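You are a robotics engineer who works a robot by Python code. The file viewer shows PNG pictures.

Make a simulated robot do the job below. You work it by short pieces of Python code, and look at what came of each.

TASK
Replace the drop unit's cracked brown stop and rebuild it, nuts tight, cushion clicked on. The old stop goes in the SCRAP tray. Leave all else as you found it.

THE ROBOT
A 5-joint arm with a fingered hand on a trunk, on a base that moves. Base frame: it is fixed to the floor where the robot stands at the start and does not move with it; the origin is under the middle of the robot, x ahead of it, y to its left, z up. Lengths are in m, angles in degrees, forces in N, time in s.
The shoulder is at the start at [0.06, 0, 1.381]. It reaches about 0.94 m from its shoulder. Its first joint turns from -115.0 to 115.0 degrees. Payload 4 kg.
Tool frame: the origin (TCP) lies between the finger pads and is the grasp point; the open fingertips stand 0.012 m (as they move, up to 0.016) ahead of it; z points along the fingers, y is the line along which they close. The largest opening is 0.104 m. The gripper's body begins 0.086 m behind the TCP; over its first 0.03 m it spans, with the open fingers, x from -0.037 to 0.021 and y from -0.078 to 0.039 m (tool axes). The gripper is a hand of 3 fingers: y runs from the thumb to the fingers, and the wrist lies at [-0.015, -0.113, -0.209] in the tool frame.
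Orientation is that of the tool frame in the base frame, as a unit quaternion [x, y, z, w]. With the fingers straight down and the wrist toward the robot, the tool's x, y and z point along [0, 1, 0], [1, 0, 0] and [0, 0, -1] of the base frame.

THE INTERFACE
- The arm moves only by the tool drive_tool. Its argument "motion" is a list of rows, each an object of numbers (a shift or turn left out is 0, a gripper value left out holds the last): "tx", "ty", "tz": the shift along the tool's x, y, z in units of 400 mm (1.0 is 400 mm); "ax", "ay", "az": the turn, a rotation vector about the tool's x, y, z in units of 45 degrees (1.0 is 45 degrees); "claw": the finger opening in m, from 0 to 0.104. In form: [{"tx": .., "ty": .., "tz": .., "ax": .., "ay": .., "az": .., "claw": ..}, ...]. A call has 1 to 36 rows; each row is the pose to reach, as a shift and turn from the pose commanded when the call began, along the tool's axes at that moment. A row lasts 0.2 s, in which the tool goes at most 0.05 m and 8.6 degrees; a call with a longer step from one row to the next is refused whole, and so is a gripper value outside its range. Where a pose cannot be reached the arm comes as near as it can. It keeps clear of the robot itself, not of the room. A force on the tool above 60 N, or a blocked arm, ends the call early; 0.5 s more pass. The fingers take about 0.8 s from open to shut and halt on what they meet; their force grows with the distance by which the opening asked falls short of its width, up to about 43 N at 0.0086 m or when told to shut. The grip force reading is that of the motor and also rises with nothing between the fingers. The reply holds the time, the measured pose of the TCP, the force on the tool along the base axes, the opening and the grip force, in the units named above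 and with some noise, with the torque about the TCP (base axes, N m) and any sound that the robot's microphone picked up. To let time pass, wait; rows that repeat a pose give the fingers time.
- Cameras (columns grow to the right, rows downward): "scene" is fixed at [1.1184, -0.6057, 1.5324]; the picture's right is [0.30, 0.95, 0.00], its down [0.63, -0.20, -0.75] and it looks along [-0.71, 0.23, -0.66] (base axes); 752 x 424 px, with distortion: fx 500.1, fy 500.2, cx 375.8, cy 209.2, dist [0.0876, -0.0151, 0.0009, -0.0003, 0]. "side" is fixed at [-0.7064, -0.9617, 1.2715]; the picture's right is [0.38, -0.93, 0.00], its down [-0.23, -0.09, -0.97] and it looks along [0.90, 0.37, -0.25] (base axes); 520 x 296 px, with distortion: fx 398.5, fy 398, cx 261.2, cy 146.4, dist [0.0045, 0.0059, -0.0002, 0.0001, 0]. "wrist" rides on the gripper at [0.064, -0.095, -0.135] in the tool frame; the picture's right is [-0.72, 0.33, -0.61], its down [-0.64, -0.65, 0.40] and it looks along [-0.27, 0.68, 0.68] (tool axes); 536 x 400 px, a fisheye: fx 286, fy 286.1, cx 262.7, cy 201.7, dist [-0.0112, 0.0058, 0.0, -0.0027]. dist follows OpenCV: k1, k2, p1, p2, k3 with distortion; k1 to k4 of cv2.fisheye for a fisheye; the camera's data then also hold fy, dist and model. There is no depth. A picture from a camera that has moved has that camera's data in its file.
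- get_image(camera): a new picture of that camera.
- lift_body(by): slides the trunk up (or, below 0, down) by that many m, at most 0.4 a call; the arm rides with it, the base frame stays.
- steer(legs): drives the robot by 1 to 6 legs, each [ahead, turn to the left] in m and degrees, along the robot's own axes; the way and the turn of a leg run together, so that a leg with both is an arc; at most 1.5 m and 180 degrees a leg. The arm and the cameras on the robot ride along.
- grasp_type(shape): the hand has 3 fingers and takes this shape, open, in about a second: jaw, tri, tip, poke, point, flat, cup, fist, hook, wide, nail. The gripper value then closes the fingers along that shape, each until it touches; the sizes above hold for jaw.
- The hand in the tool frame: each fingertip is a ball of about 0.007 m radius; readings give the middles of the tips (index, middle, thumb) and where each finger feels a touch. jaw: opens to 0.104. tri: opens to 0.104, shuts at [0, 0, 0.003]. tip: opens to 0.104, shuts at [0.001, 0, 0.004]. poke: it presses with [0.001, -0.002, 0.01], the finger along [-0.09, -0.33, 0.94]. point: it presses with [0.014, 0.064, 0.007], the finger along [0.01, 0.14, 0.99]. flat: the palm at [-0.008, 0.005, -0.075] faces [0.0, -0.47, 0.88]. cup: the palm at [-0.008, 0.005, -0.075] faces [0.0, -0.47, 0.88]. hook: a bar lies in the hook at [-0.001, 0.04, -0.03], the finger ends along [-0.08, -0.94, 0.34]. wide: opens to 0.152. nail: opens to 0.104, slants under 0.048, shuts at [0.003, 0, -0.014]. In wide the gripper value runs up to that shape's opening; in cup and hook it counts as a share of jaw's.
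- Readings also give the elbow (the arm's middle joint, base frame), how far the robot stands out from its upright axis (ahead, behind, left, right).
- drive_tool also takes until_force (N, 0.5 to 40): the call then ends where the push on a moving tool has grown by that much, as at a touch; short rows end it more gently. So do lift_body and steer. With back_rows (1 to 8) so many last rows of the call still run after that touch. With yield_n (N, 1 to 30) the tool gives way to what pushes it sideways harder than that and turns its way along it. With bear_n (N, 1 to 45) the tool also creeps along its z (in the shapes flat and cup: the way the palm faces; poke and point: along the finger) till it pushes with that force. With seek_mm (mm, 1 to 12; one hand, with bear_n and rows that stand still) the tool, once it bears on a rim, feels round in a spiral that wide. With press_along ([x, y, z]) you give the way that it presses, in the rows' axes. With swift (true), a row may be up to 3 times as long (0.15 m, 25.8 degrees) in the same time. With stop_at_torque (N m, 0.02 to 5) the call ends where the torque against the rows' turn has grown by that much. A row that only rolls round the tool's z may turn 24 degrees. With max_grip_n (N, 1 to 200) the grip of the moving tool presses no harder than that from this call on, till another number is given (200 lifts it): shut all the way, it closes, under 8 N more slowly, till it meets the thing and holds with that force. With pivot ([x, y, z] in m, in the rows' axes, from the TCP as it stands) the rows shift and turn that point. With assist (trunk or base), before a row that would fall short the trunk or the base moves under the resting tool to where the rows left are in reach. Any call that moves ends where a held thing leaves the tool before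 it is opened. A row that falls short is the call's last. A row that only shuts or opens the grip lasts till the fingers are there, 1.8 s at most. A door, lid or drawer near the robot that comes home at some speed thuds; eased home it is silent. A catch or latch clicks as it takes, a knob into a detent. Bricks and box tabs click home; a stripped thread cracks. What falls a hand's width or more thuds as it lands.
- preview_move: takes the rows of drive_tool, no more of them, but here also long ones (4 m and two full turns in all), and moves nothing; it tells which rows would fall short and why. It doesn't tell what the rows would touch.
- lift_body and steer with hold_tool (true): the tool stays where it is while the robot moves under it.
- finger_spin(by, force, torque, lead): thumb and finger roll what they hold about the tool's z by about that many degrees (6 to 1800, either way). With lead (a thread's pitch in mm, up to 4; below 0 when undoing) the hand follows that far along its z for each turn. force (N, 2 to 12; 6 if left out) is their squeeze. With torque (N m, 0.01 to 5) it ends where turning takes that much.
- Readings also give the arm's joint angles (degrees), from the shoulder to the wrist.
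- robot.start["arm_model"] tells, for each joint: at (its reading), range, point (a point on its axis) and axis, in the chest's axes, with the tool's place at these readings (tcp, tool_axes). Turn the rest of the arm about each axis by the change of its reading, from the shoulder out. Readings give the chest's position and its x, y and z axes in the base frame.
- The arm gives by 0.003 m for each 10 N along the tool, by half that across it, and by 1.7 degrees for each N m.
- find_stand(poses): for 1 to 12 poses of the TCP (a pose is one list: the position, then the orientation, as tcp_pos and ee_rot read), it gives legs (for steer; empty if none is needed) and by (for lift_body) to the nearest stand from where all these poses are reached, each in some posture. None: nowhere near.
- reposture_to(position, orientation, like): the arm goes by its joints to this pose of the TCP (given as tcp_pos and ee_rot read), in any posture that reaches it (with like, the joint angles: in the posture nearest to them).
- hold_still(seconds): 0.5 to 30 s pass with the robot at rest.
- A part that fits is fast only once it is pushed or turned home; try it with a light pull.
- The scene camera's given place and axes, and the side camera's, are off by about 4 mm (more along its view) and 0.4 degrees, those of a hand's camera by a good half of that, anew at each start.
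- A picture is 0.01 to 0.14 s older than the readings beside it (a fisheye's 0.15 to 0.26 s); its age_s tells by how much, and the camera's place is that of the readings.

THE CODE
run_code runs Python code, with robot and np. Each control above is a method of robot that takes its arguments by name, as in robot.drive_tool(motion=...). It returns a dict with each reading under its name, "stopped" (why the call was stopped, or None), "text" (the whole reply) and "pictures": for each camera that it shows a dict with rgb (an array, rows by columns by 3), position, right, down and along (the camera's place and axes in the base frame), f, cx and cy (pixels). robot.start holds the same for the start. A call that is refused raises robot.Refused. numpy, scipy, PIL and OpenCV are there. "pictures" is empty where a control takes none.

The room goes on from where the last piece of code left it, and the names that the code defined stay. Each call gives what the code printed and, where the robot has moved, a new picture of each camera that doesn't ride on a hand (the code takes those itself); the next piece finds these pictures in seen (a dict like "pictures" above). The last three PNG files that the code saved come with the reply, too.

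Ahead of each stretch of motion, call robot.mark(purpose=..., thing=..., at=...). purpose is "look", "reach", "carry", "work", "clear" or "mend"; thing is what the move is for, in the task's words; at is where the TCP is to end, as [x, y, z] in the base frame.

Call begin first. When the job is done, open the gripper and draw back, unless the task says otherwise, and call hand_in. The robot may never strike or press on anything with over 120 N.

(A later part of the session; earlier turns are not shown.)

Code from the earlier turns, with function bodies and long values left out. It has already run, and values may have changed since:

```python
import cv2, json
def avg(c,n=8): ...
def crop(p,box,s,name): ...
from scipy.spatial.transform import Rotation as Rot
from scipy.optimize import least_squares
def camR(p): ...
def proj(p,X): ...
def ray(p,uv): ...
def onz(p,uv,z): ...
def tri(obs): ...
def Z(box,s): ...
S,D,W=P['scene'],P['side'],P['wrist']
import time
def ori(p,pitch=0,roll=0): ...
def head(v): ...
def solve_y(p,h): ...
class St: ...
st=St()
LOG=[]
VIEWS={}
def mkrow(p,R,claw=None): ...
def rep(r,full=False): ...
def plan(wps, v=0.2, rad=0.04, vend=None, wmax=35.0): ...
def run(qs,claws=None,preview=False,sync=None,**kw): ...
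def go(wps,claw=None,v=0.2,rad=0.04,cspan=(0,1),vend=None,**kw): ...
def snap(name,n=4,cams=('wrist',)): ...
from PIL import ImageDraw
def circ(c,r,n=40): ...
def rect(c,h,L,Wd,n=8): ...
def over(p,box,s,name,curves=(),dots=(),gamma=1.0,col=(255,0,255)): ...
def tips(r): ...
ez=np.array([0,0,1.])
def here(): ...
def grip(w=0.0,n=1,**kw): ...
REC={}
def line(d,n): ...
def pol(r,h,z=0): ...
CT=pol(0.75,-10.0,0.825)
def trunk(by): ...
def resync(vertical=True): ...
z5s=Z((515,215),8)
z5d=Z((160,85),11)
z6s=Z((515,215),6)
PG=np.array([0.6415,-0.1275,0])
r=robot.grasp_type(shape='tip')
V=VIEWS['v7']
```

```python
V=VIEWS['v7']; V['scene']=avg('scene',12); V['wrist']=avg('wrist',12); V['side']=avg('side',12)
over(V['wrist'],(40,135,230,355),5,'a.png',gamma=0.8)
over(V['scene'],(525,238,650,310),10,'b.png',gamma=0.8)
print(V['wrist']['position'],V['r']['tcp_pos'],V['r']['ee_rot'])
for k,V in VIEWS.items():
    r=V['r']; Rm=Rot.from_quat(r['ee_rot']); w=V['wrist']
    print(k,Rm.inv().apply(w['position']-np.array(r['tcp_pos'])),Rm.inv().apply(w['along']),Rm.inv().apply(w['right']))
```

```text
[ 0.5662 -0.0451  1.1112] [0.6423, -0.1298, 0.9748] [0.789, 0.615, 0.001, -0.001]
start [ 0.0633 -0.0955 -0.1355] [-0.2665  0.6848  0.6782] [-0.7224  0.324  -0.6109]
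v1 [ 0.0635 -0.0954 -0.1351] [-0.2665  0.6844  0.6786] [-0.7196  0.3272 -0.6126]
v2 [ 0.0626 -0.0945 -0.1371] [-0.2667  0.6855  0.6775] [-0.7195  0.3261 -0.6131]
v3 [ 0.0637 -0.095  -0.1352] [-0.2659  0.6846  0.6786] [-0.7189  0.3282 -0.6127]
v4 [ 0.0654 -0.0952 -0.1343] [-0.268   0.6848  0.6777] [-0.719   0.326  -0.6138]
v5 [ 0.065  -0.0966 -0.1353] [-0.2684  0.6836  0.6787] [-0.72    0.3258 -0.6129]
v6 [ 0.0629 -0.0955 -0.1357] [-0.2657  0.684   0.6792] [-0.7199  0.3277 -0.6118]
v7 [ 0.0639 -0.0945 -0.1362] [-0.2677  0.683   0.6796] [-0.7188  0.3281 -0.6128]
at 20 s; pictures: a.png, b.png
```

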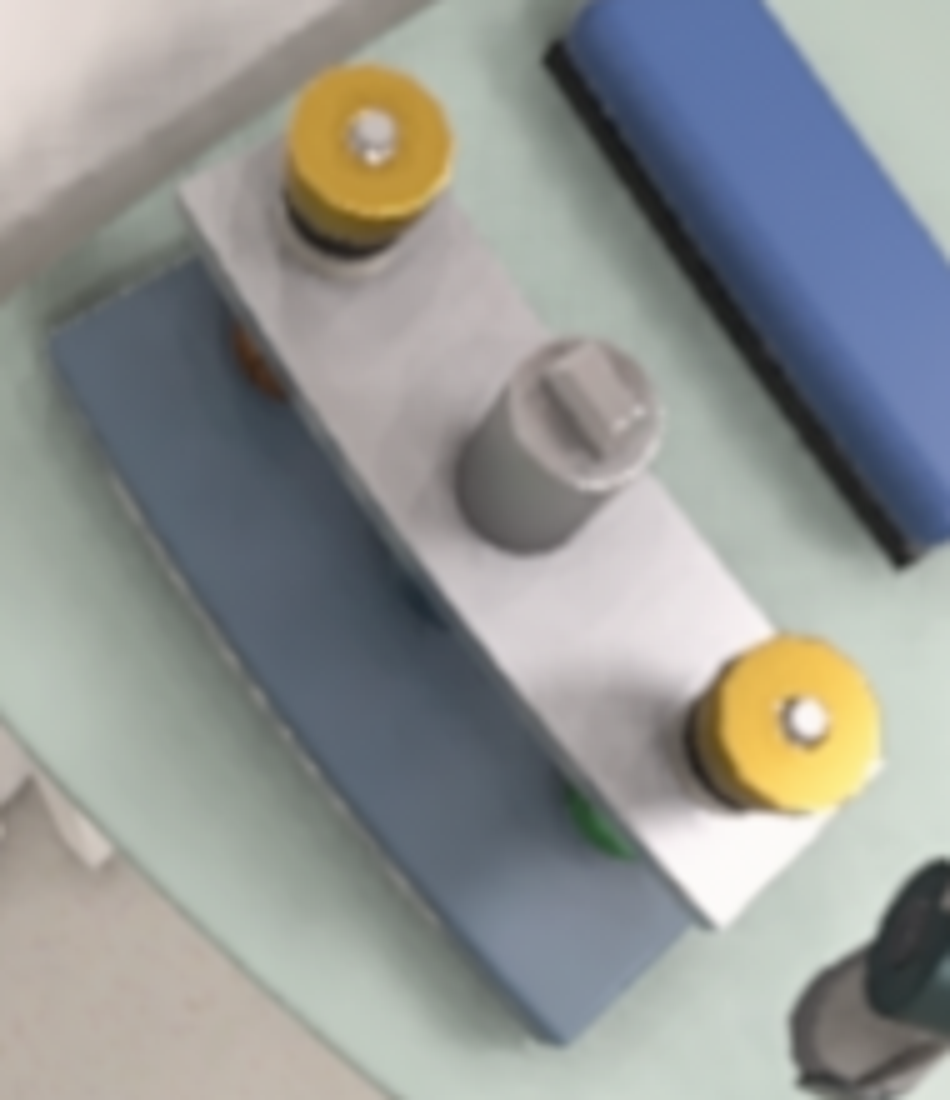

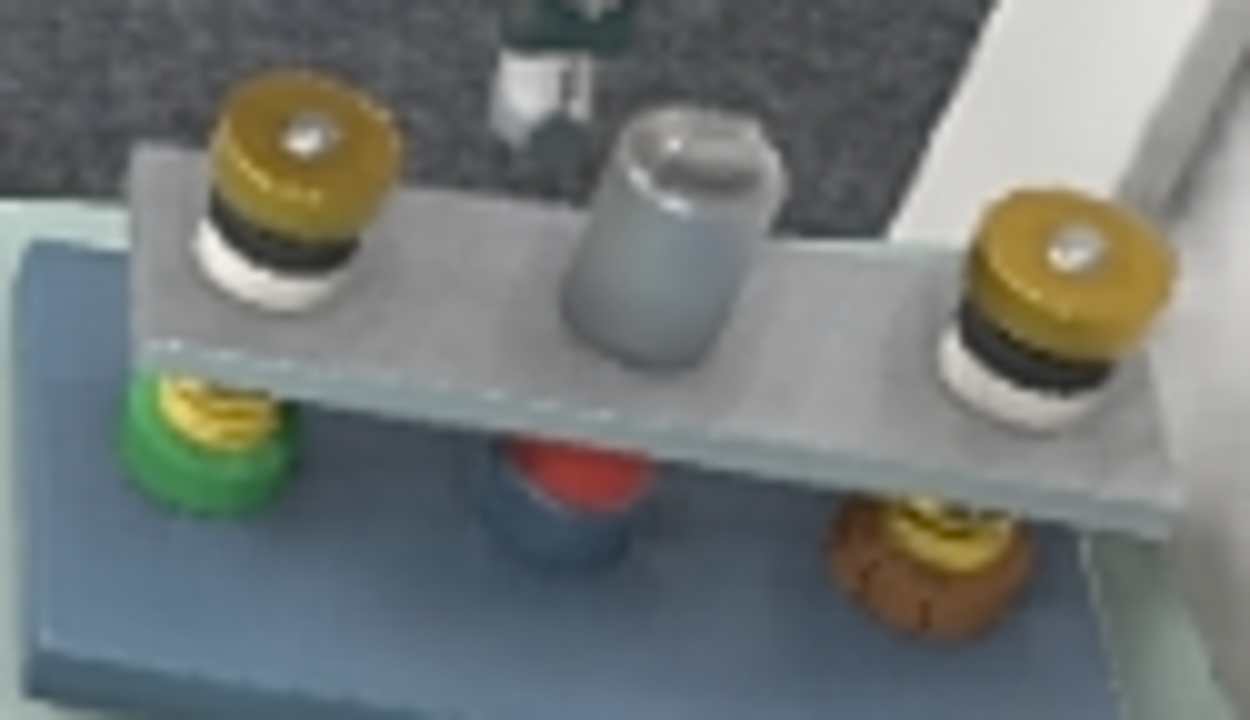

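```python
from scipy.ndimage import map_coordinates, gaussian_filter
Ts=[];Rs=[]
for k,V in VIEWS.items():
    r=V['r']; Rm=Rot.from_quat(r['ee_rot']); w=V['wrist']
    Ts.append(Rm.inv().apply(w['position']-np.array(r['tcp_pos']))); Rs.append((Rm.inv()*Rot.from_matrix(camR(w).T)).as_quat())
TC=np.mean(Ts,0); RCm=Rot.from_quat(Rs).mean(); print(TC)
def toolpose(w):
    Rt=Rot.from_matrix(camR(w).T)*RCm.inv(); return w['position']-Rt.apply(TC),Rt
for k,V in VIEWS.items():
    if 'cmd' in V:
        p,R=toolpose(V['wrist']); print(k,p,((p-V['cmd'][0])*1000).round(1),np.degrees((R*V['cmd'][1].inv()).as_rotvec()).round(2),((np.array(V['r']['tcp_pos'])-V['cmd'][0])*1000).round(1))

# ---- edge fitting
def Box(c,h,L,Wd,z0,z1): return ('b',np.array(c[:2]),h,L,Wd,z0,z1)
def Cyl(c,r,z0,z1): return ('c',np.array(c[:2]),r,z0,z1)
def uv_(h): u=np.array([np.cos(np.radians(h)),np.sin(np.radians(h)),0]); return u,np.array([u[1],-u[0],0])
def samples(pr,cam):
    if pr[0]=='b':
        _,c,h,L,Wd,z0,z1=pr; u,v=uv_(h); c=np.r_[c,0]; X=[];T=[]
        for z in (z0,z1):
            for s in(-1,1):
                t=np.linspace(-.45,.45,24)[:,None]; X.append(c+ez*z+s*v*Wd/2+t*u*L); T.append(np.tile(u,(24,1)))
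                t=np.linspace(-.38,.38,10)[:,None]; X.append(c+ez*z+s*u*L/2+t*v*Wd); T.append(np.tile(v,(10,1)))
        return np.vstack(X),np.vstack(T)
    _,c,r,z0,z1=pr; c=np.r_[c,0]; t=np.linspace(0,2*np.pi,28,endpoint=False); X=[];T=[]
    for z in (z0,z1): X.append(c+ez*z+np.c_[r*np.cos(t),r*np.sin(t),0*t]); T.append(np.c_[-np.sin(t),np.cos(t),0*t])
    d=cam[:2]-c[:2]; a=np.arctan2(d[1],d[0]); b=np.arccos(min(1,r/np.linalg.norm(d)))
    for s in(-1,1):
        for f in (.3,.5,.7): X.append([c+ez*(z0+(z1-z0)*f)+r*np.array([np.cos(a+s*b),np.sin(a+s*b),0])]); T.append([ez])
    return np.vstack(X),np.vstack(T)
def blocked(X,cam,prs,eps=0.0004):
    Dv=cam-X; B=np.zeros(len(X),bool)
    for pr in prs:
        z0,z1=pr[-2]+eps,pr[-1]-eps
        def slab(o,d,lo,hi):
            d=np.where(abs(d)<1e-12,1e-12,d); a=(lo-o)/d; b=(hi-o)/d; return np.minimum(a,b),np.maximum(a,b)
        t0,t1=slab(X[:,2],Dv[:,2],z0,z1)
        if pr[0]=='b':
            u,v=uv_(pr[2]); O=X-np.r_[pr[1],0]
            for ax,hl in((u,pr[3]/2-eps),(v,pr[4]/2-eps)):
                a,b=slab(O@ax,Dv@ax,-hl,hl); t0=np.maximum(t0,a); t1=np.minimum(t1,b)
        else:
            O=X[:,:2]-pr[1]; d=Dv[:,:2]; A=(d*d).sum(1); Bq=(O*d).sum(1); Cq=(O*O).sum(1)-(pr[2]-eps)**2; q=Bq*Bq-A*Cq
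            sq=np.sqrt(np.maximum(q,0)); t0=np.maximum(t0,(-Bq-sq)/A); t1=np.where(q>0,np.minimum(t1,(-Bq+sq)/A),-1)
        B|=(t1>np.maximum(t0,0))&(t0<1)
    return B
def corr(p,d):
    q=dict(p); Mx=camR(p); q['position']=p['position']+Mx.T@d[:3]; M2=Rot.from_rotvec(d[3:6]).as_matrix().T@Mx
    q['right'],q['down'],q['along']=M2; return q
def measure(p,X,T,rng,mask=None,minG=5):
    if 'g' not in p or p['g'][0] is not p['rgb']: p['g']=(p['rgb'],[gaussian_filter((p['rgb'][...,i].astype(float)),0.5) for i in range(3)])
    U=proj(p,X); t=proj(p,X+T*1e-4)-U; t/=np.linalg.norm(t,axis=1)[:,None]+1e-12; N=np.c_[t[:,1],-t[:,0]]
    s=np.arange(-rng-.5,rng+.51,.125); G=0
    for ch in p['g'][1]:
        I=0
        for o in(-.7,0,.7):
            Q=U[:,None]+o*t[:,None]+s[None,:,None]*N[:,None]; I=I+map_coordinates(ch,[Q[...,1],Q[...,0]],order=3,mode='nearest')/3
        G=G+(I[:,8:]-I[:,:-8])**2
    G=np.sqrt(G/3); sc=s[4:-4]; pk=np.zeros_like(G,bool); pk[:,1:-1]=(G[:,1:-1]>=G[:,:-2])&(G[:,1:-1]>=G[:,2:])
    sco=np.where(pk,G*np.exp(-.5*(sc/(rng*.7))**2),0); i=sco.argmax(1); g=G[np.arange(len(U)),i]
    H,Wd=p['rgb'].shape[:2]
    ok=(sco.max(1)>0)&(g>minG)&(U[:,0]>3)&(U[:,1]>3)&(U[:,0]<Wd-4)&(U[:,1]<H-4)
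    if mask is not None: ok&=mask[np.clip(U[:,1],0,H-1).astype(int),np.clip(U[:,0],0,Wd-1).astype(int)]==0
    return U+sc[i][:,None]*N,N,ok,g
def pmask(shape,polys,s=1):
    m=np.zeros(shape[:2],np.uint8)
    for q in polys: cv2.fillPoly(m,[(np.array(q)/s).astype(np.int32)],1)
    return m
def edgefit(model,par,sig,views,rngs=(3,2,1.5,1.2),extra=None,verbose=True):
    # views: list of (pic, camkey, mask, tag); par/sig: dicts of arrays; only keys in sig are free
    par={k:np.array(v,float) for k,v in par.items()}; keys=list(sig); pri={k:par[k].copy() for k in keys}
    for k in keys:
        if k.startswith('cam') : pri[k]=par[k]*0
    sz=[par[k].size for k in keys]; sg=np.concatenate([np.broadcast_to(sig[k],par[k].shape).ravel() for k in keys]); p0=np.concatenate([pri[k].ravel() for k in keys])
    def unp(x):
        o=dict(par); y=p0+x*sg; i=0
        for k,n in zip(keys,sz): o[k]=y[i:i+n].reshape(par[k].shape); i+=n
        return o
    x=(np.concatenate([par[k].ravel() for k in keys])-p0)/sg
    def cam(o,v): return corr(v[0],sum(o[k] for k in v[1])) if v[1] else v[0]
    def smp(o,v,c):
        prs,occ=model(o,v[3]); L=[samples(pr,c['position']) for pr in prs]; return np.vstack([l[0] for l in L]),np.vstack([l[1] for l in L]),prs+occ
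    for rng in rngs:
        o=unp(x); ms=[]
        for v in views:
            c=cam(o,v); X,T,prs=smp(o,v,c); U,N,ok,g=measure(c,X,T,rng,v[2]); v[0]['g']=c['g']; ok&=~blocked(X,c['position'],prs); ms.append((U[ok],N[ok],ok,np.minimum(1,g[ok]/15)))
        def res(x,split=False):
            o=unp(x); R=[]
            for v,(U,N,ok,wt) in zip(views,ms):
                c=cam(o,v); X,T,_=smp(o,v,c); e=((proj(c,X[ok])-U)*N).sum(1)
                R.append(e if split else wt*np.sign(e)*np.sqrt(np.log1p((e/.4)**2))*.6)
            if split: return R
            return np.concatenate(R+[x]+([extra(o)] if extra else []))
        sol=least_squares(res,x,diff_step=None,max_nfev=12,x_scale=1.0); x=sol.x
    o=unp(x); cov=np.linalg.inv(sol.jac.T@sol.jac); sd=np.sqrt(np.diag(cov))*sg; i=0
    if verbose:
        print([(v[3],len(e),round(float(np.median(abs(e))),2)) for v,e in zip(views,res(x,True))])
        for k,n in zip(keys,sz):
            if not k.startswith('camv'): print(k,o[k],'+-',sd[i:i+n])
            i+=n
    return o
def draw(p,prs,box,s,name,occ=(),gamma=0.8,dots=()):
    im=over(p,box,s,None,(),dots,gamma); d=ImageDraw.Draw(im)
    for pr in prs:
        X,T=samples(pr,p['position']); X=X[~blocked(X,p['position'],list(prs)+list(occ))]
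        if len(X):
            for x,y in (proj(p,X)+.5-np.array(box[:2]))*s: d.ellipse([x-1.2,y-1.2,x+1.2,y+1.2],fill=(255,0,255))
    if name: im.save(name)
    return im
def unit(o,tag):
    c=np.r_[o['c'],0]; h=float(o['h']); u,v=uv_(h); d=float(o['d']); zt,zb,zp0,zp1,zw_,zk,zn,zst,zs_=o['z']; rn,rk,rw,rs,rstem=o['r']
    prs=[Box(c,h,*o['base'],zt,zb),Box(c,h,*o['plate'],zp0,zp1),Cyl(c,rstem,zp1,zst)]; occ=[Cyl(c,0.014,zb,zp0)]
    for s in(-1,1):
        q=c+s*d*u; prs+=[Cyl(q,rn,zk,zn),Cyl(q,rk,zw_,zk),Cyl(q,rw,zp1,zw_),Cyl(q,rs,zb,zs_)]; occ+=[Cyl(q,0.0095,zs_,zp0)]
    if tag in('start','v1','v2','v3'):
        prs+=[Box(c,h,*o['board'],zst,zst+o['bt'])]; occ+=[Box(c,h,*o['board'],zst+o['bt'],zst+0.028)]
    return prs,occ
par=dict(c=[0.6705,-0.0768],h=60.,d=0.06,z=[0.807,0.821,0.865,0.873,0.883,0.893,0.906,0.918,0.833],r=[0.016,0.014,0.014,0.016,0.014],base=[0.178,0.098],plate=[0.162,0.048],board=[0.166,0.06],bt=0.007,
  camS=np.zeros(6),camD=np.zeros(6),camW=np.zeros(6))
V=VIEWS['v7']; prs,occ=unit({k:np.array(v) for k,v in par.items()},'v7')
draw(V['wrist'],prs,(40,135,230,355),5,'a.png',occ); draw(V['scene'],prs,(515,230,655,330),9,'b.png',occ); draw(V['side'],prs,(160,120,220,170),18,'c.png',occ)
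```

```text
[ 0.0638 -0.0953 -0.1355]
v1 [ 0.5305 -0.1159  1.0204] [ 0.5 -0.9  0.4] [-0.19  0.07  0.15] [ 0.6 -0.9  0.9]
v2 [ 0.6646 -0.0888  0.9736] [ 1.2 -1.8  0.3] [-0.11 -0.12 -0.13] [ 1.1  0.1 -0.9]
v3 [ 0.6738 -0.077   0.9369] [ 2.  -0.8  0.9] [ 0.01 -0.05 -0.03] [ 1.6 -0.8  1.2]
v4 [ 0.6721 -0.0756  0.9519] [0.3 0.6 1.9] [-0.05 -0.05 -0.16] [-0.7 -0.7  2.5]
v5 [ 0.7985 -0.1291  0.9902] [-0.1  1.1  0.2] [-0.17  0.19  0.18] [ 0.6 -0.5  0.2]
v6 [ 0.7988 -0.1296  0.8242] [-0.6 -0.5 -0.2] [-0.1   0.14  0.13] [0. 0. 0.]
v7 [ 0.6428 -0.1299  0.9753] [ 1.3 -2.4  0.3] [ 0.12  0.12 -0.3 ] [ 0.8 -2.3 -0.2]
at 20 s; pictures: a.png, b.png, c.png
```

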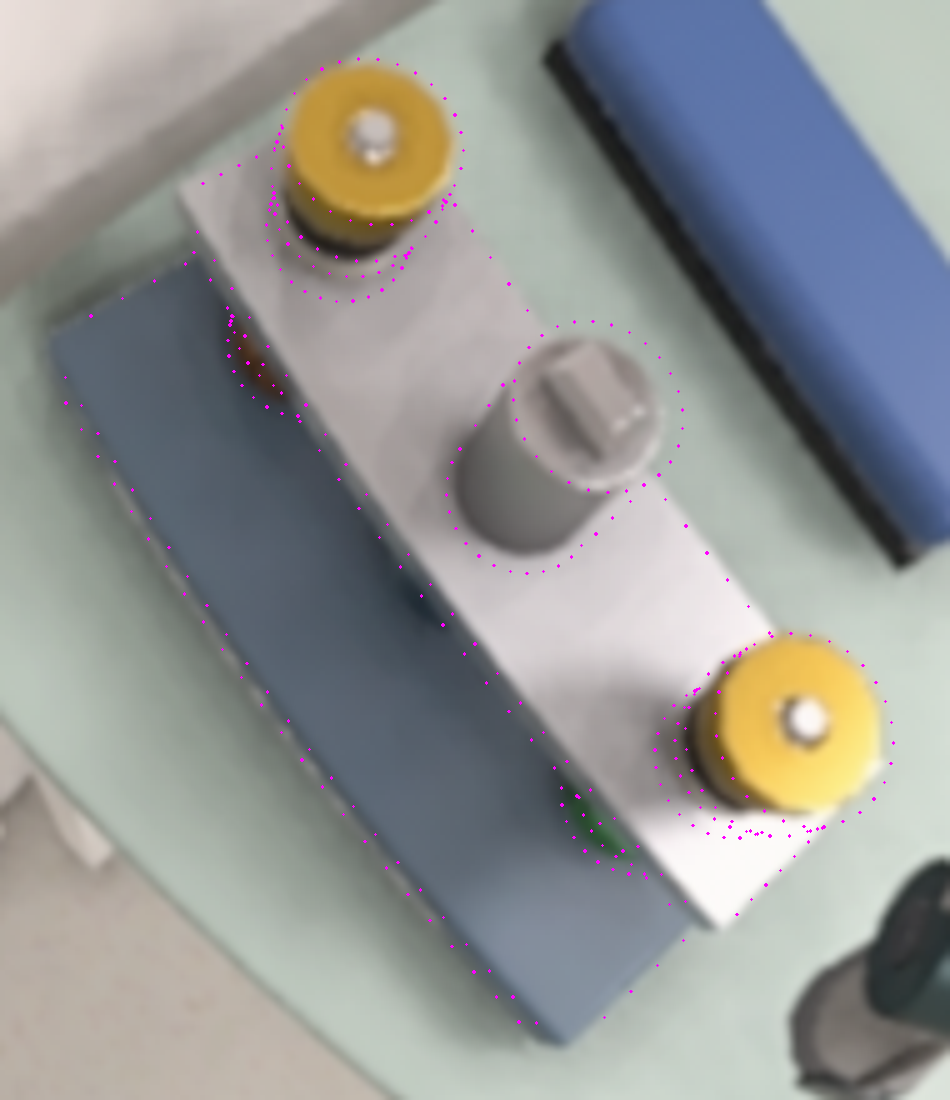

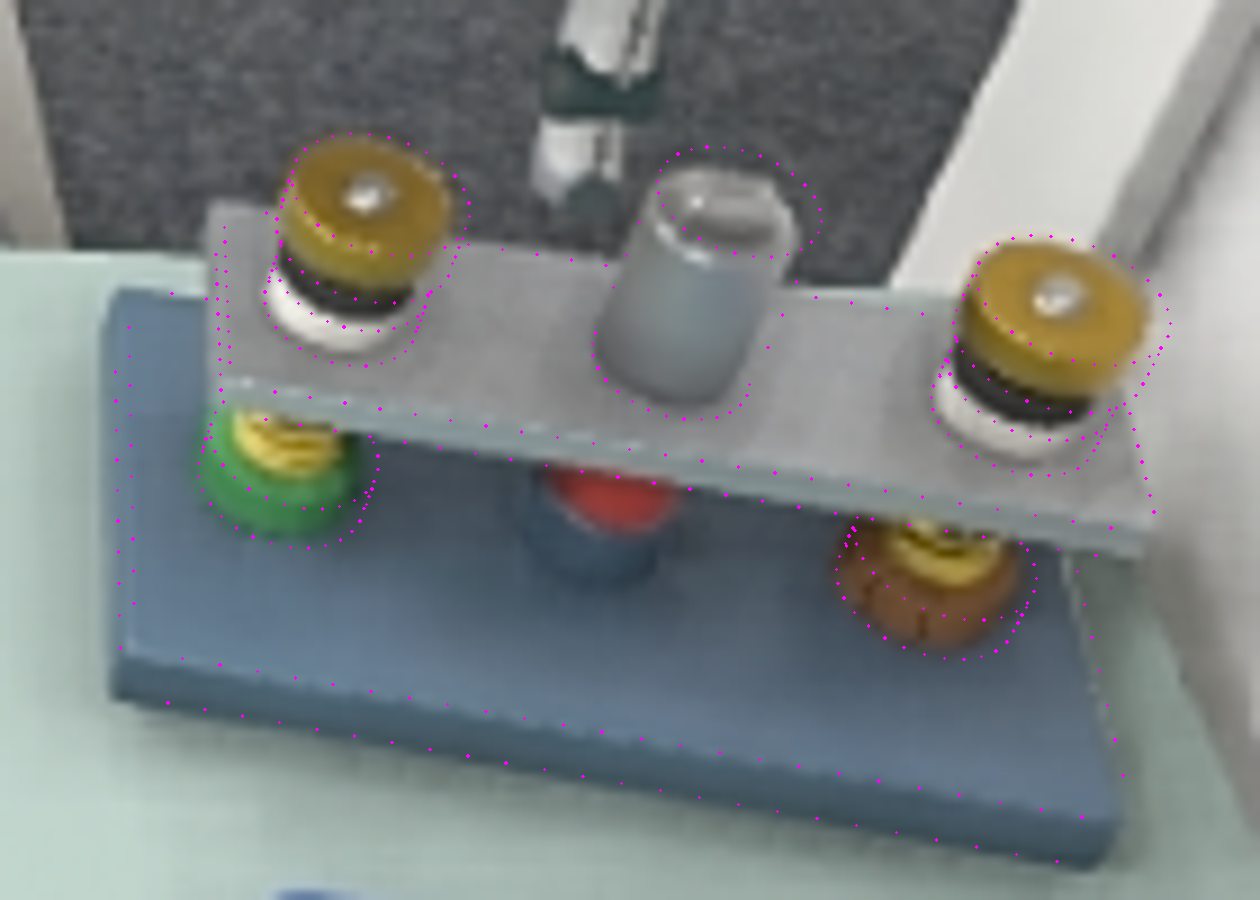

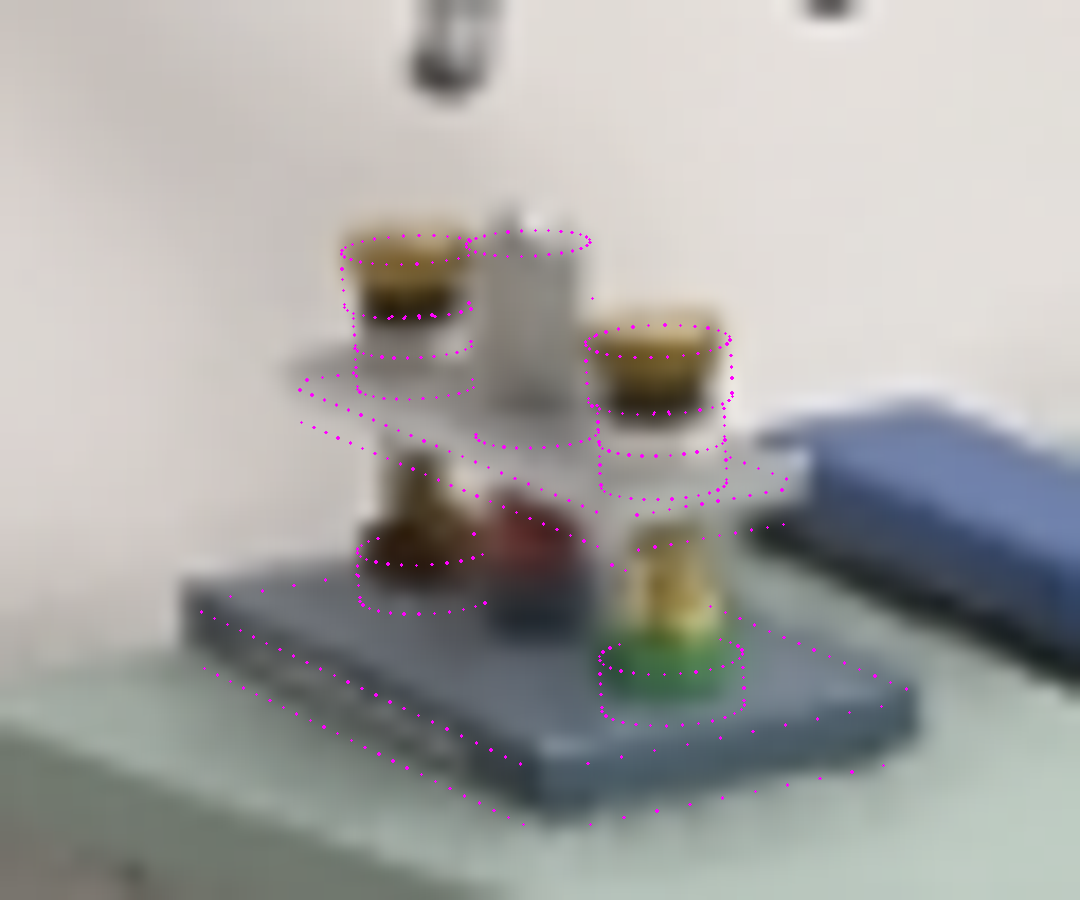

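```python
HAND=[[(460,800),(505,730),(610,690),(640,640),(670,590),(640,540),(600,500),(640,430),(700,390),(820,320),(1286,440),(1286,960),(1050,960),(1040,860),(890,690),(720,795),(630,800),(610,850),(490,870)]]
mW=pmask((400,536),HAND,2.4)
mW3=pmask((400,536),HAND+[[(500,700),(640,660),(640,810),(500,790)],[(590,500),(700,480),(720,600),(640,580)]],2.4)
mS7=pmask((424,752),[[(570,225),(592,225),(592,256),(570,256)]])
par.update(r=[0.0145,0.012,0.012,0.0145,0.012],z=[0.807,0.821,0.866,0.874,0.883,0.893,0.906,0.917,0.833],c=[0.6708,-0.0763])
par['camS']=np.array([0.0022,0,0,0,0,0.]); par['camD']=np.array([0,0.003,0,0,0,0.])
par['cu']=np.array([0.798,-0.128]); par['cuh']=57.3
def model(o,tag):
    prs,occ=unit(o,tag)
    if tag in('v7',):
        zt=o['z'][0]; prs+=[Box(o['cu'],float(o['cuh']),*o['board'],zt,zt+o['bt'])]; occ+=[Box(o['cu'],float(o['cuh']),*o['board'],zt+o['bt'],zt+0.028)]
    return prs,occ
views=[(VIEWS['start']['scene'],['camS'],None,'start'),(VIEWS['v7']['scene'],['camS'],mS7,'v7'),(VIEWS['start']['side'],['camD'],None,'start'),(VIEWS['v7']['side'],['camD'],None,'v7')]
sig=dict(c=.005,h=1.,d=.002,z=.002,r=.001,base=.004,plate=.004,board=.004,bt=.001,cu=.005,cuh=1.,camS=np.r_[[.003]*2,.005,[.005]*3],camD=np.r_[[.003]*2,.005,[.005]*3],camW=np.r_[[.002]*3,[.003]*3])
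for k,m in(('start',mW),('v1',mW),('v2',mW),('v3',mW3),('v7',mW)):
    par['camv'+k]=np.zeros(6); sig['camv'+k]=np.r_[[.0005]*3,[.001]*3]; views.append((VIEWS[k]['wrist'],['camW','camv'+k],m,k))
t0=time.time(); O=edgefit(model,par,sig,views,rngs=(2.5,1.5,1.2)); print(time.time()-t0)
V=VIEWS['v7']; prs,occ=model(O,'v7')
draw(corr(V['wrist'],O['camW']+O['camvv7']),prs,(40,115,270,355),4.5,'a.png',occ,dots=tips(V['r'])); draw(corr(V['scene'],O['camS']),prs,(515,230,675,400),7,'b.png',occ,dots=tips(V['r'])); draw(corr(V['side'],O['camD']),prs,(160,100,240,170),14,'c.png',occ,dots=tips(V['r']))
```

```text
[('start', 411, 0.21), ('v7', 510, 0.22), ('start', 484, 0.21), ('v7', 540, 0.25), ('start', 350, 0.21), ('v1', 247, 0.2), ('v2', 93, 0.21), ('v3', 119, 0.17), ('v7', 401, 0.22)]
c [ 0.6726 -0.076 ] +- [0.0013 0.0012]
h 60.20628951012477 +- [0.0979]
d 0.05998751340145114 +- [0.0001]
z [0.8038 0.8203 0.866  0.8748 0.8841 0.8956 0.9059 0.9142 0.8342] +- [0.0007 0.0007 0.0007 0.0006 0.0006 0.0006 0.0006 0.0006 0.0007]
r [0.0145 0.0121 0.0118 0.0145 0.0128] +- [0.0001 0.0001 0.0001 0.0001 0.0001]
base [0.1789 0.0963] +- [0.0005 0.0004]
plate [0.164  0.0479] +- [0.0004 0.0002]
board [0.1672 0.0559] +- [0.0007 0.0004]
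bt 0.0088313873314782 +- [0.0002]
cu [ 0.7968 -0.1289] +- [0.0014 0.0012]
cuh 57.99737234419663 +- [0.2303]
camS [-0.0007 -0.0001 -0.0002 -0.002   0.0042 -0.0013] +- [0.0021 0.0021 0.0024 0.0022 0.0024 0.0016]
camD [ 0.0003  0.0004  0.0009 -0.0016  0.0004 -0.0046] +- [0.0027 0.0024 0.0041 0.0016 0.0017 0.0026]
camW [ 0.0015 -0.0014 -0.0013 -0.0004 -0.0001 -0.0001] +- [0.0011 0.0011 0.0011 0.0014 0.0015 0.0014]
123.67751002311707
at 20 s; pictures: a.png, b.png, c.png
```

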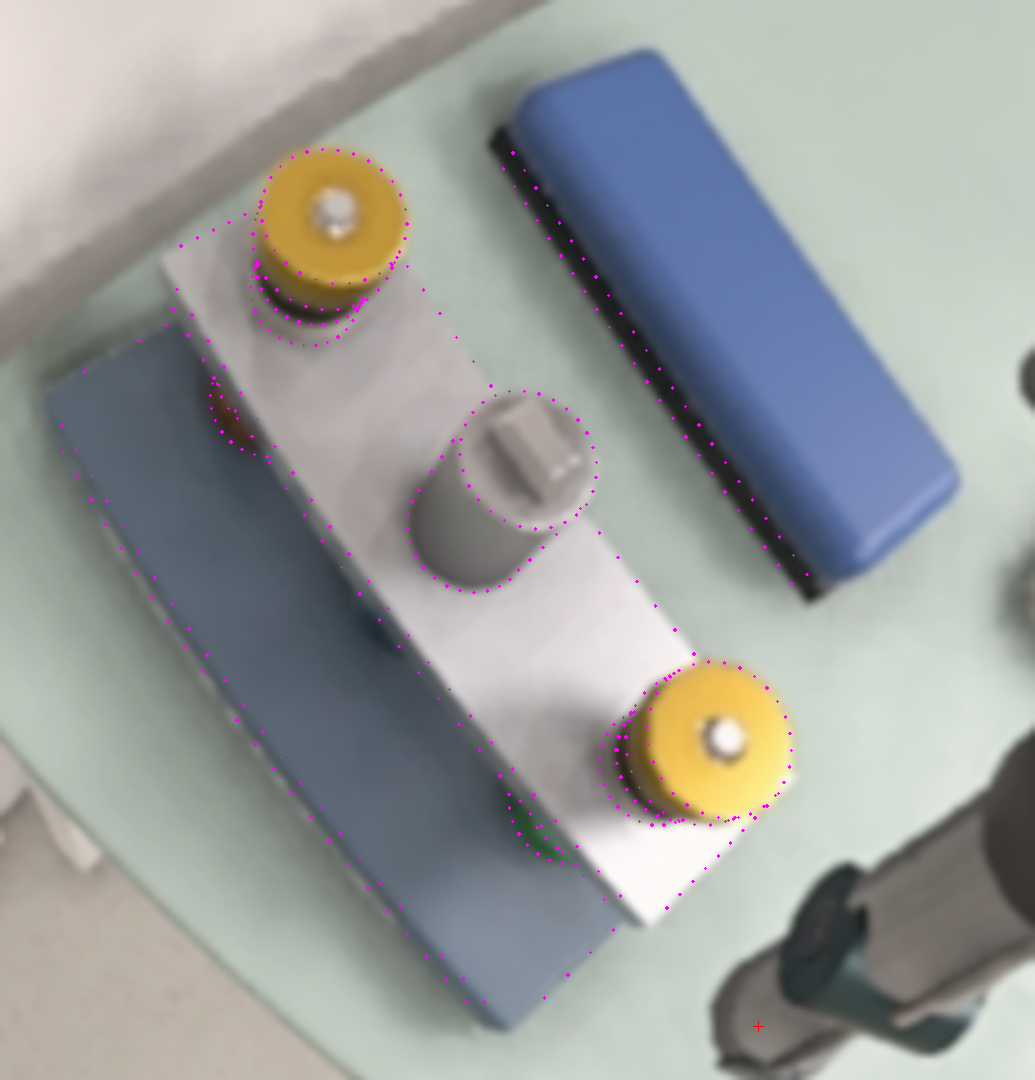

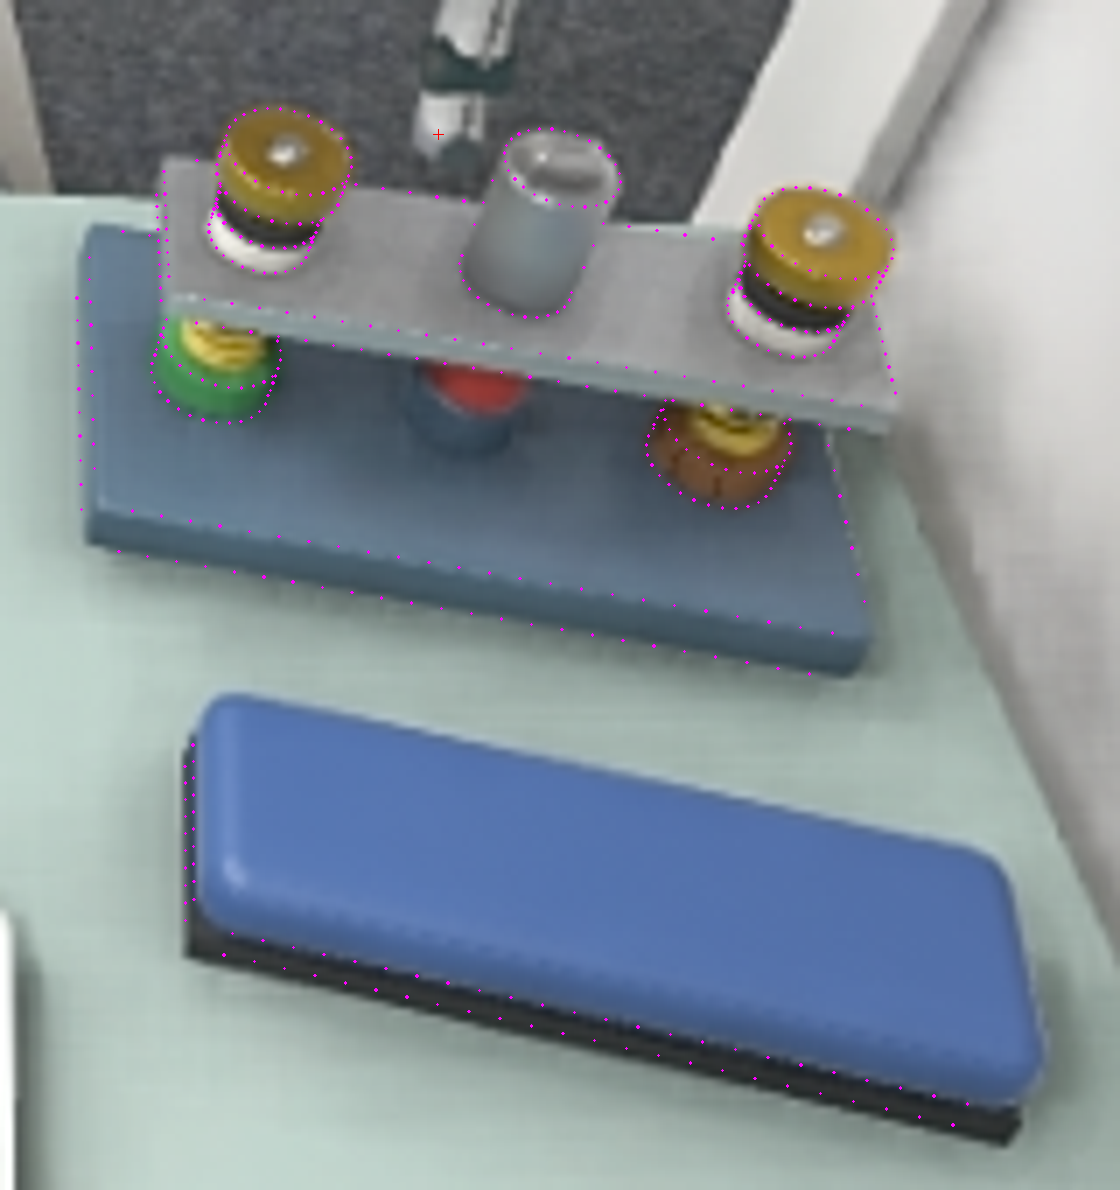

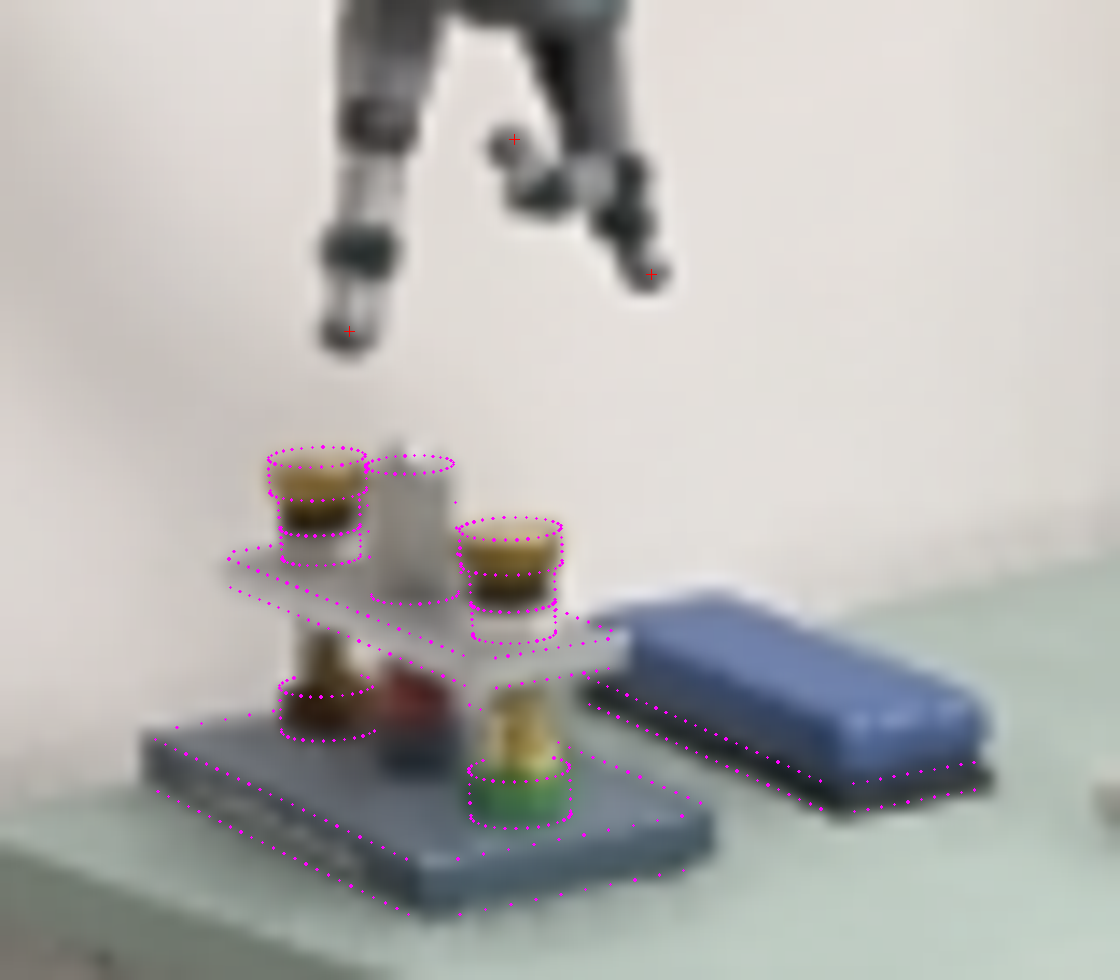

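```python
U_,V_=uv_(60.2); CU=np.array([0.6726,-0.076,0]); PG=CU-0.06*U_; PB=CU+0.06*U_; print(PG,PB)
def meas(w=None):
    w=w or robot.get_image(camera='wrist')['pictures']['wrist']
    return (np.array(st.r['tcp_pos'])+toolpose(w)[0])/2
def sync(gain=1.0):
    m=meas(); e=m-st.p; st.p=st.p+gain*e; st.R=ori(st.p,*st.pr); print('sync',(e*1000).round(1))
def at(P,z,off=(0.0005,0,0)):
    # TCP position that puts the tool point 'off' over P
    p=np.r_[P[:2],z]; d=ori(p).apply(off); return p-np.r_[d[:2],0]
sync()
T=at(PG,0.9055)
robot.mark(purpose='reach',thing='nut',at=T.tolist())
go([T+ez*0.03,T],claw=0.046,cspan=(0,0.7),v=0.1,rad=0.02)
def look(name,prs=None,occ=(),sbox=(515,200,675,335),wbox=(150,160,350,340),n=4):
    snap(name,n,cams=('wrist','scene','side')); V=VIEWS[name]; w=V['wrist']; p,R=toolpose(w)
    tp=p+R.apply(np.array(V['r']['fingertips']))
    print('cam-derived tcp',p)
    a=draw(corr(w,O['camW']),prs or [],wbox,1000/(wbox[2]-wbox[0]),'a.png',occ,dots=tp)
    b=draw(corr(V['scene'],O['camS']),prs or [],sbox,1000/(sbox[2]-sbox[0]),'b.png',occ,dots=tips(V['r']))
    return V
prs,occ=unit(O,'x'); V=look('n1',prs,occ)
```

```text
[ 0.6428 -0.1281  0.    ] [ 0.7024 -0.0239  0.    ]
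sync [ 1.  -2.4  0.1]
t 21.2 tcp [ 0.6427 -0.1247  0.9042] d(mm) [ 0.   3.9 -1.3] dR [0.  0.2 0.2] F [-0.1, 0.2, -0.6] T [0.02, -0.02, -0.01] w 0.0454 g 0.1 stop None
    fingertips: [[0.0005, 0.0298, 0.0041], [-0.009, -0.0036, -0.0473], [0.0002, -0.0311, 0.0031]]
    joints allow a turn about the tool's z of: [0.0, 0.0]
cam-derived tcp [ 0.6435 -0.1249  0.9045]
at 21 s; pictures: scene, side, a.png, b.png
```

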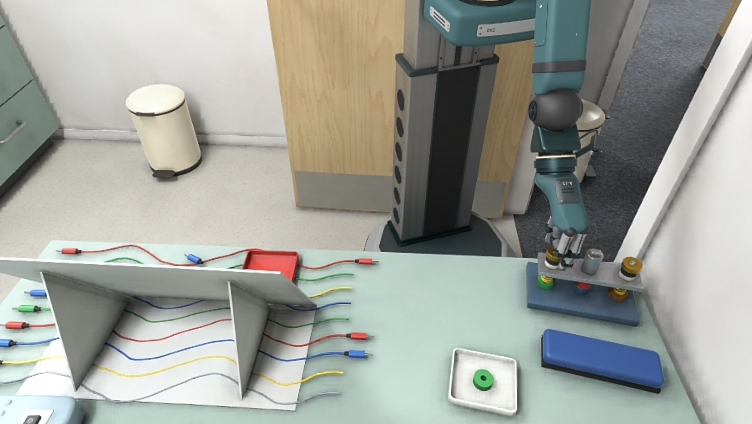

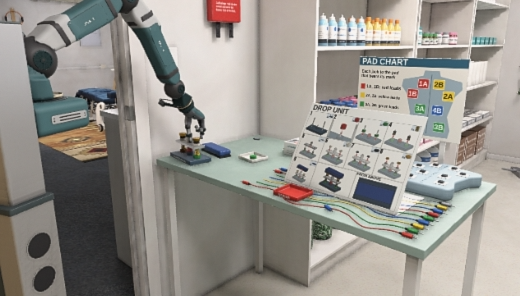

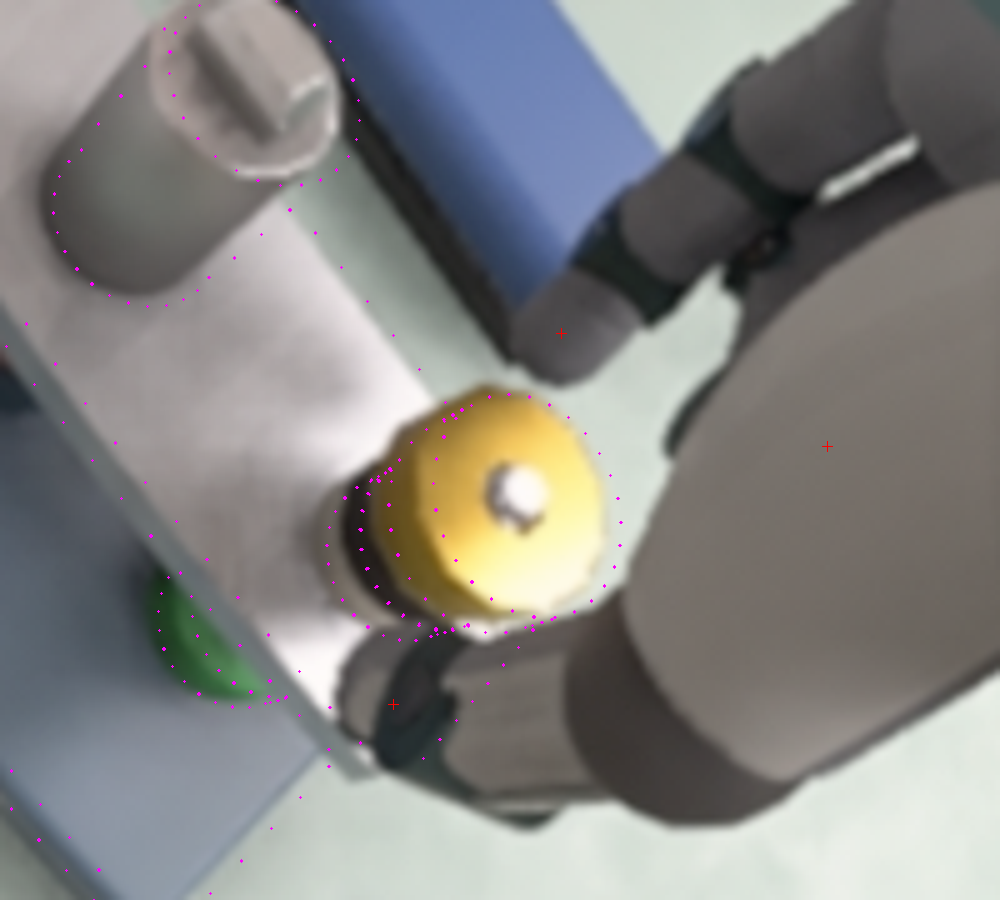

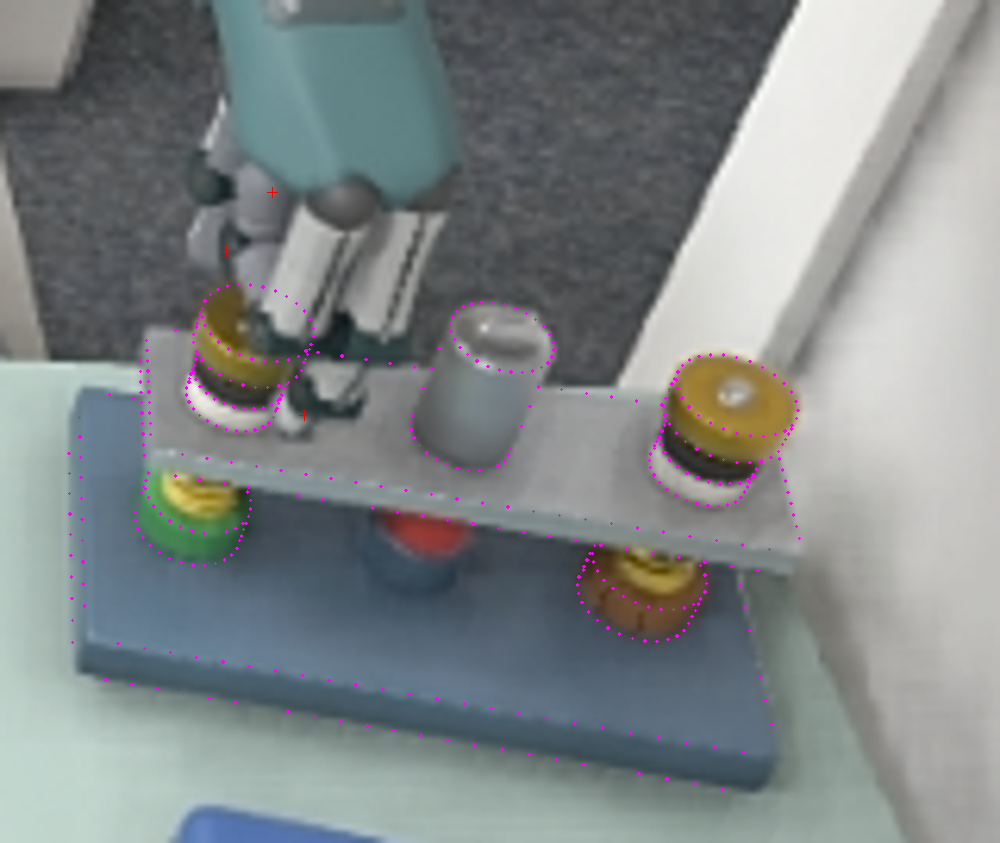

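```python
mN=pmask((400,536),[[(150+x/5,160+y/5) for x,y in q] for q in [[(320,690),(360,610),(560,610),(610,570),(650,470),(700,350),(650,340),(570,400),(495,350),(560,240),(750,40),(1000,-100),(1500,0),(1500,700),(800,800),(700,850),(500,850),(350,790)]]])
def model(o,tag):
    prs,occ=unit(o,tag)
    return prs,occ
O2=dict(O); O2['board']=np.array([0.167,0.059]); O2['z']=O['z'].copy(); O2['z'][7]=0.9155
views=[(VIEWS['start']['scene'],['camS'],None,'start'),(VIEWS['v7']['scene'],['camS'],mS7,'v7'),(VIEWS['v7']['side'],['camD'],None,'v7')]
sig=dict(c=.005,h=1.,d=.002,z=.002,r=.001,base=.004,plate=.004,board=.004,bt=.001,camS=np.r_[[.003]*2,.005,[.005]*3],camD=np.r_[[.003]*2,.005,[.005]*3],camW=np.r_[[.002]*3,[.003]*3])
O2['camvn1']=np.array([0.0017,0.0009,0,0,0,0.])
for k,m in(('start',mW),('v1',mW),('v2',mW),('v3',mW3),('v7',mW),('n1',mN)):
    sig['camv'+k]=np.r_[[.001]*3,[.002]*3]; views.append((VIEWS[k]['wrist'],['camW','camv'+k],m,k))
t0=time.time(); O2=edgefit(model,O2,sig,views,rngs=(2,1.2)); print(time.time()-t0)
def truepose(w,d):
    # tool pose implied by a per-view camera correction d
    c=corr(w,O['camW']+d); c0=corr(w,O['camW']); p,R=toolpose(w); dR=Rot.from_matrix(camR(c).T@camR(c0))
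    return c['position']+dR.apply(p-c0['position']),dR*R
O=O2
for k in('start','v1','v2','v3','v7','n1'):
    V=VIEWS[k]; p,R=truepose(V['wrist'],O['camv'+k]); p0,R0_=toolpose(V['wrist'])
    print(k,p,'vs cam',((p-p0)*1000).round(1),np.degrees((R*R0_.inv()).as_rotvec()).round(2),'vs tcp',((p-V['r']['tcp_pos'])*1000).round(1),V['r']['joint angles'])
def ballring(c,cam,r=0.007):
    d=c-cam; d/=np.linalg.norm(d); a=np.cross(d,ez); a/=np.linalg.norm(a); b=np.cross(d,a); t=np.linspace(0,2*np.pi,30)[:,None]; return c+r*(a*np.cos(t)+b*np.sin(t))
V=VIEWS['n1']; w=V['wrist']; p,R=toolpose(w); c=corr(w,O['camW']); tp=p+R.apply(np.array(V['r']['fingertips']))
over(c,(200,200,310,330),9,'b.png',[ballring(t,c['position']) for t in tp],tp,0.6)
prs,occ=unit(O,'x'); draw(corr(w,O['camW']+O['camvn1']),prs,(60,60,330,380),3.8,'a.png',occ)
```

```text
[('start', 412, 0.2), ('v7', 457, 0.21), ('v7', 471, 0.28), ('start', 351, 0.24), ('v1', 249, 0.19), ('v2', 89, 0.22), ('v3', 119, 0.11), ('v7', 356, 0.21), ('n1', 348, 0.23)]
c [ 0.6713 -0.0749] +- [0.0016 0.0014]
h 60.20308914098658 +- [0.1231]
d 0.05994749079738537 +- [0.0002]
z [0.804  0.8201 0.8659 0.8748 0.8839 0.8954 0.9057 0.9139 0.8337] +- [0.0007 0.0007 0.0007 0.0006 0.0006 0.0006 0.0006 0.0006 0.0007]
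r [0.0145 0.0121 0.0118 0.0146 0.0128] +- [0.0001 0.0001 0.0001 0.0001 0.0001]
base [0.1791 0.0966] +- [0.0005 0.0004]
plate [0.164  0.0479] +- [0.0005 0.0002]
board [0.1669 0.0553] +- [0.0008 0.0004]
bt 0.00836492291560379 +- [0.0003]
camS [-0.0002  0.0001  0.0011 -0.0008  0.0045 -0.0015] +- [0.0023 0.0022 0.0028 0.0023 0.0025 0.0018]
camD [ 0.0001  0.      0.0002 -0.0025 -0.0004 -0.0023] +- [0.0028 0.0027 0.0044 0.0018 0.0018 0.0037]
camW [ 0.0015 -0.0008 -0.0021 -0.0014 -0.0019 -0.0002] +- [0.0013 0.0013 0.0013 0.0017 0.0017 0.0017]
54.92426609992981
start [ 0.2961 -0.1405  0.9536] vs cam [0.2 0.3 0.6] [-0.03 -0.02  0.05] vs tcp [-0.1  0.2  0.5] [33.9, 67.1, 0.0, 146.7, 0.0, -70.8, 0.4]
v1 [ 0.5304 -0.1165  1.0197] vs cam [-0.  -0.5 -0.7] [-0.03 -0.   -0.05] vs tcp [-0.2 -0.6 -1.2] [16.8, 49.9, 0.0, 124.2, 0.0, -33.2, 18.7]
v2 [ 0.6643 -0.0887  0.9741] vs cam [-0.2  0.   0.6] [ 0.05  0.07 -0.04] vs tcp [-0.2 -1.8  1.8] [11.0, 64.8, 0.0, 95.5, 0.0, -20.4, 25.6]
v3 [ 0.6738 -0.0762  0.9369] vs cam [-0.   0.8 -0. ] [ 0.06  0.   -0.  ] vs tcp [ 0.4  0.8 -0.3] [9.8, 70.9, 0.0, 89.8, 0.0, -20.7, 25.7]
v7 [ 0.6432 -0.129   0.9746] vs cam [ 0.4  0.9 -0.7] [0.05 0.05 0.05] vs tcp [ 0.9  0.8 -0.2] [13.9, 42.2, 0.0, 104.1, 0.0, -3.2, 0.2]
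n1 [ 0.6431 -0.1264  0.9053] vs cam [-0.4 -1.4  0.8] [-0.05 -0.03  0.01] vs tcp [ 0.4 -1.7  1.1] [13.7, 51.4, 0.0, 101.7, 0.0, -10.0, 0.0]
at 21 s; pictures: b.png, a.png
```

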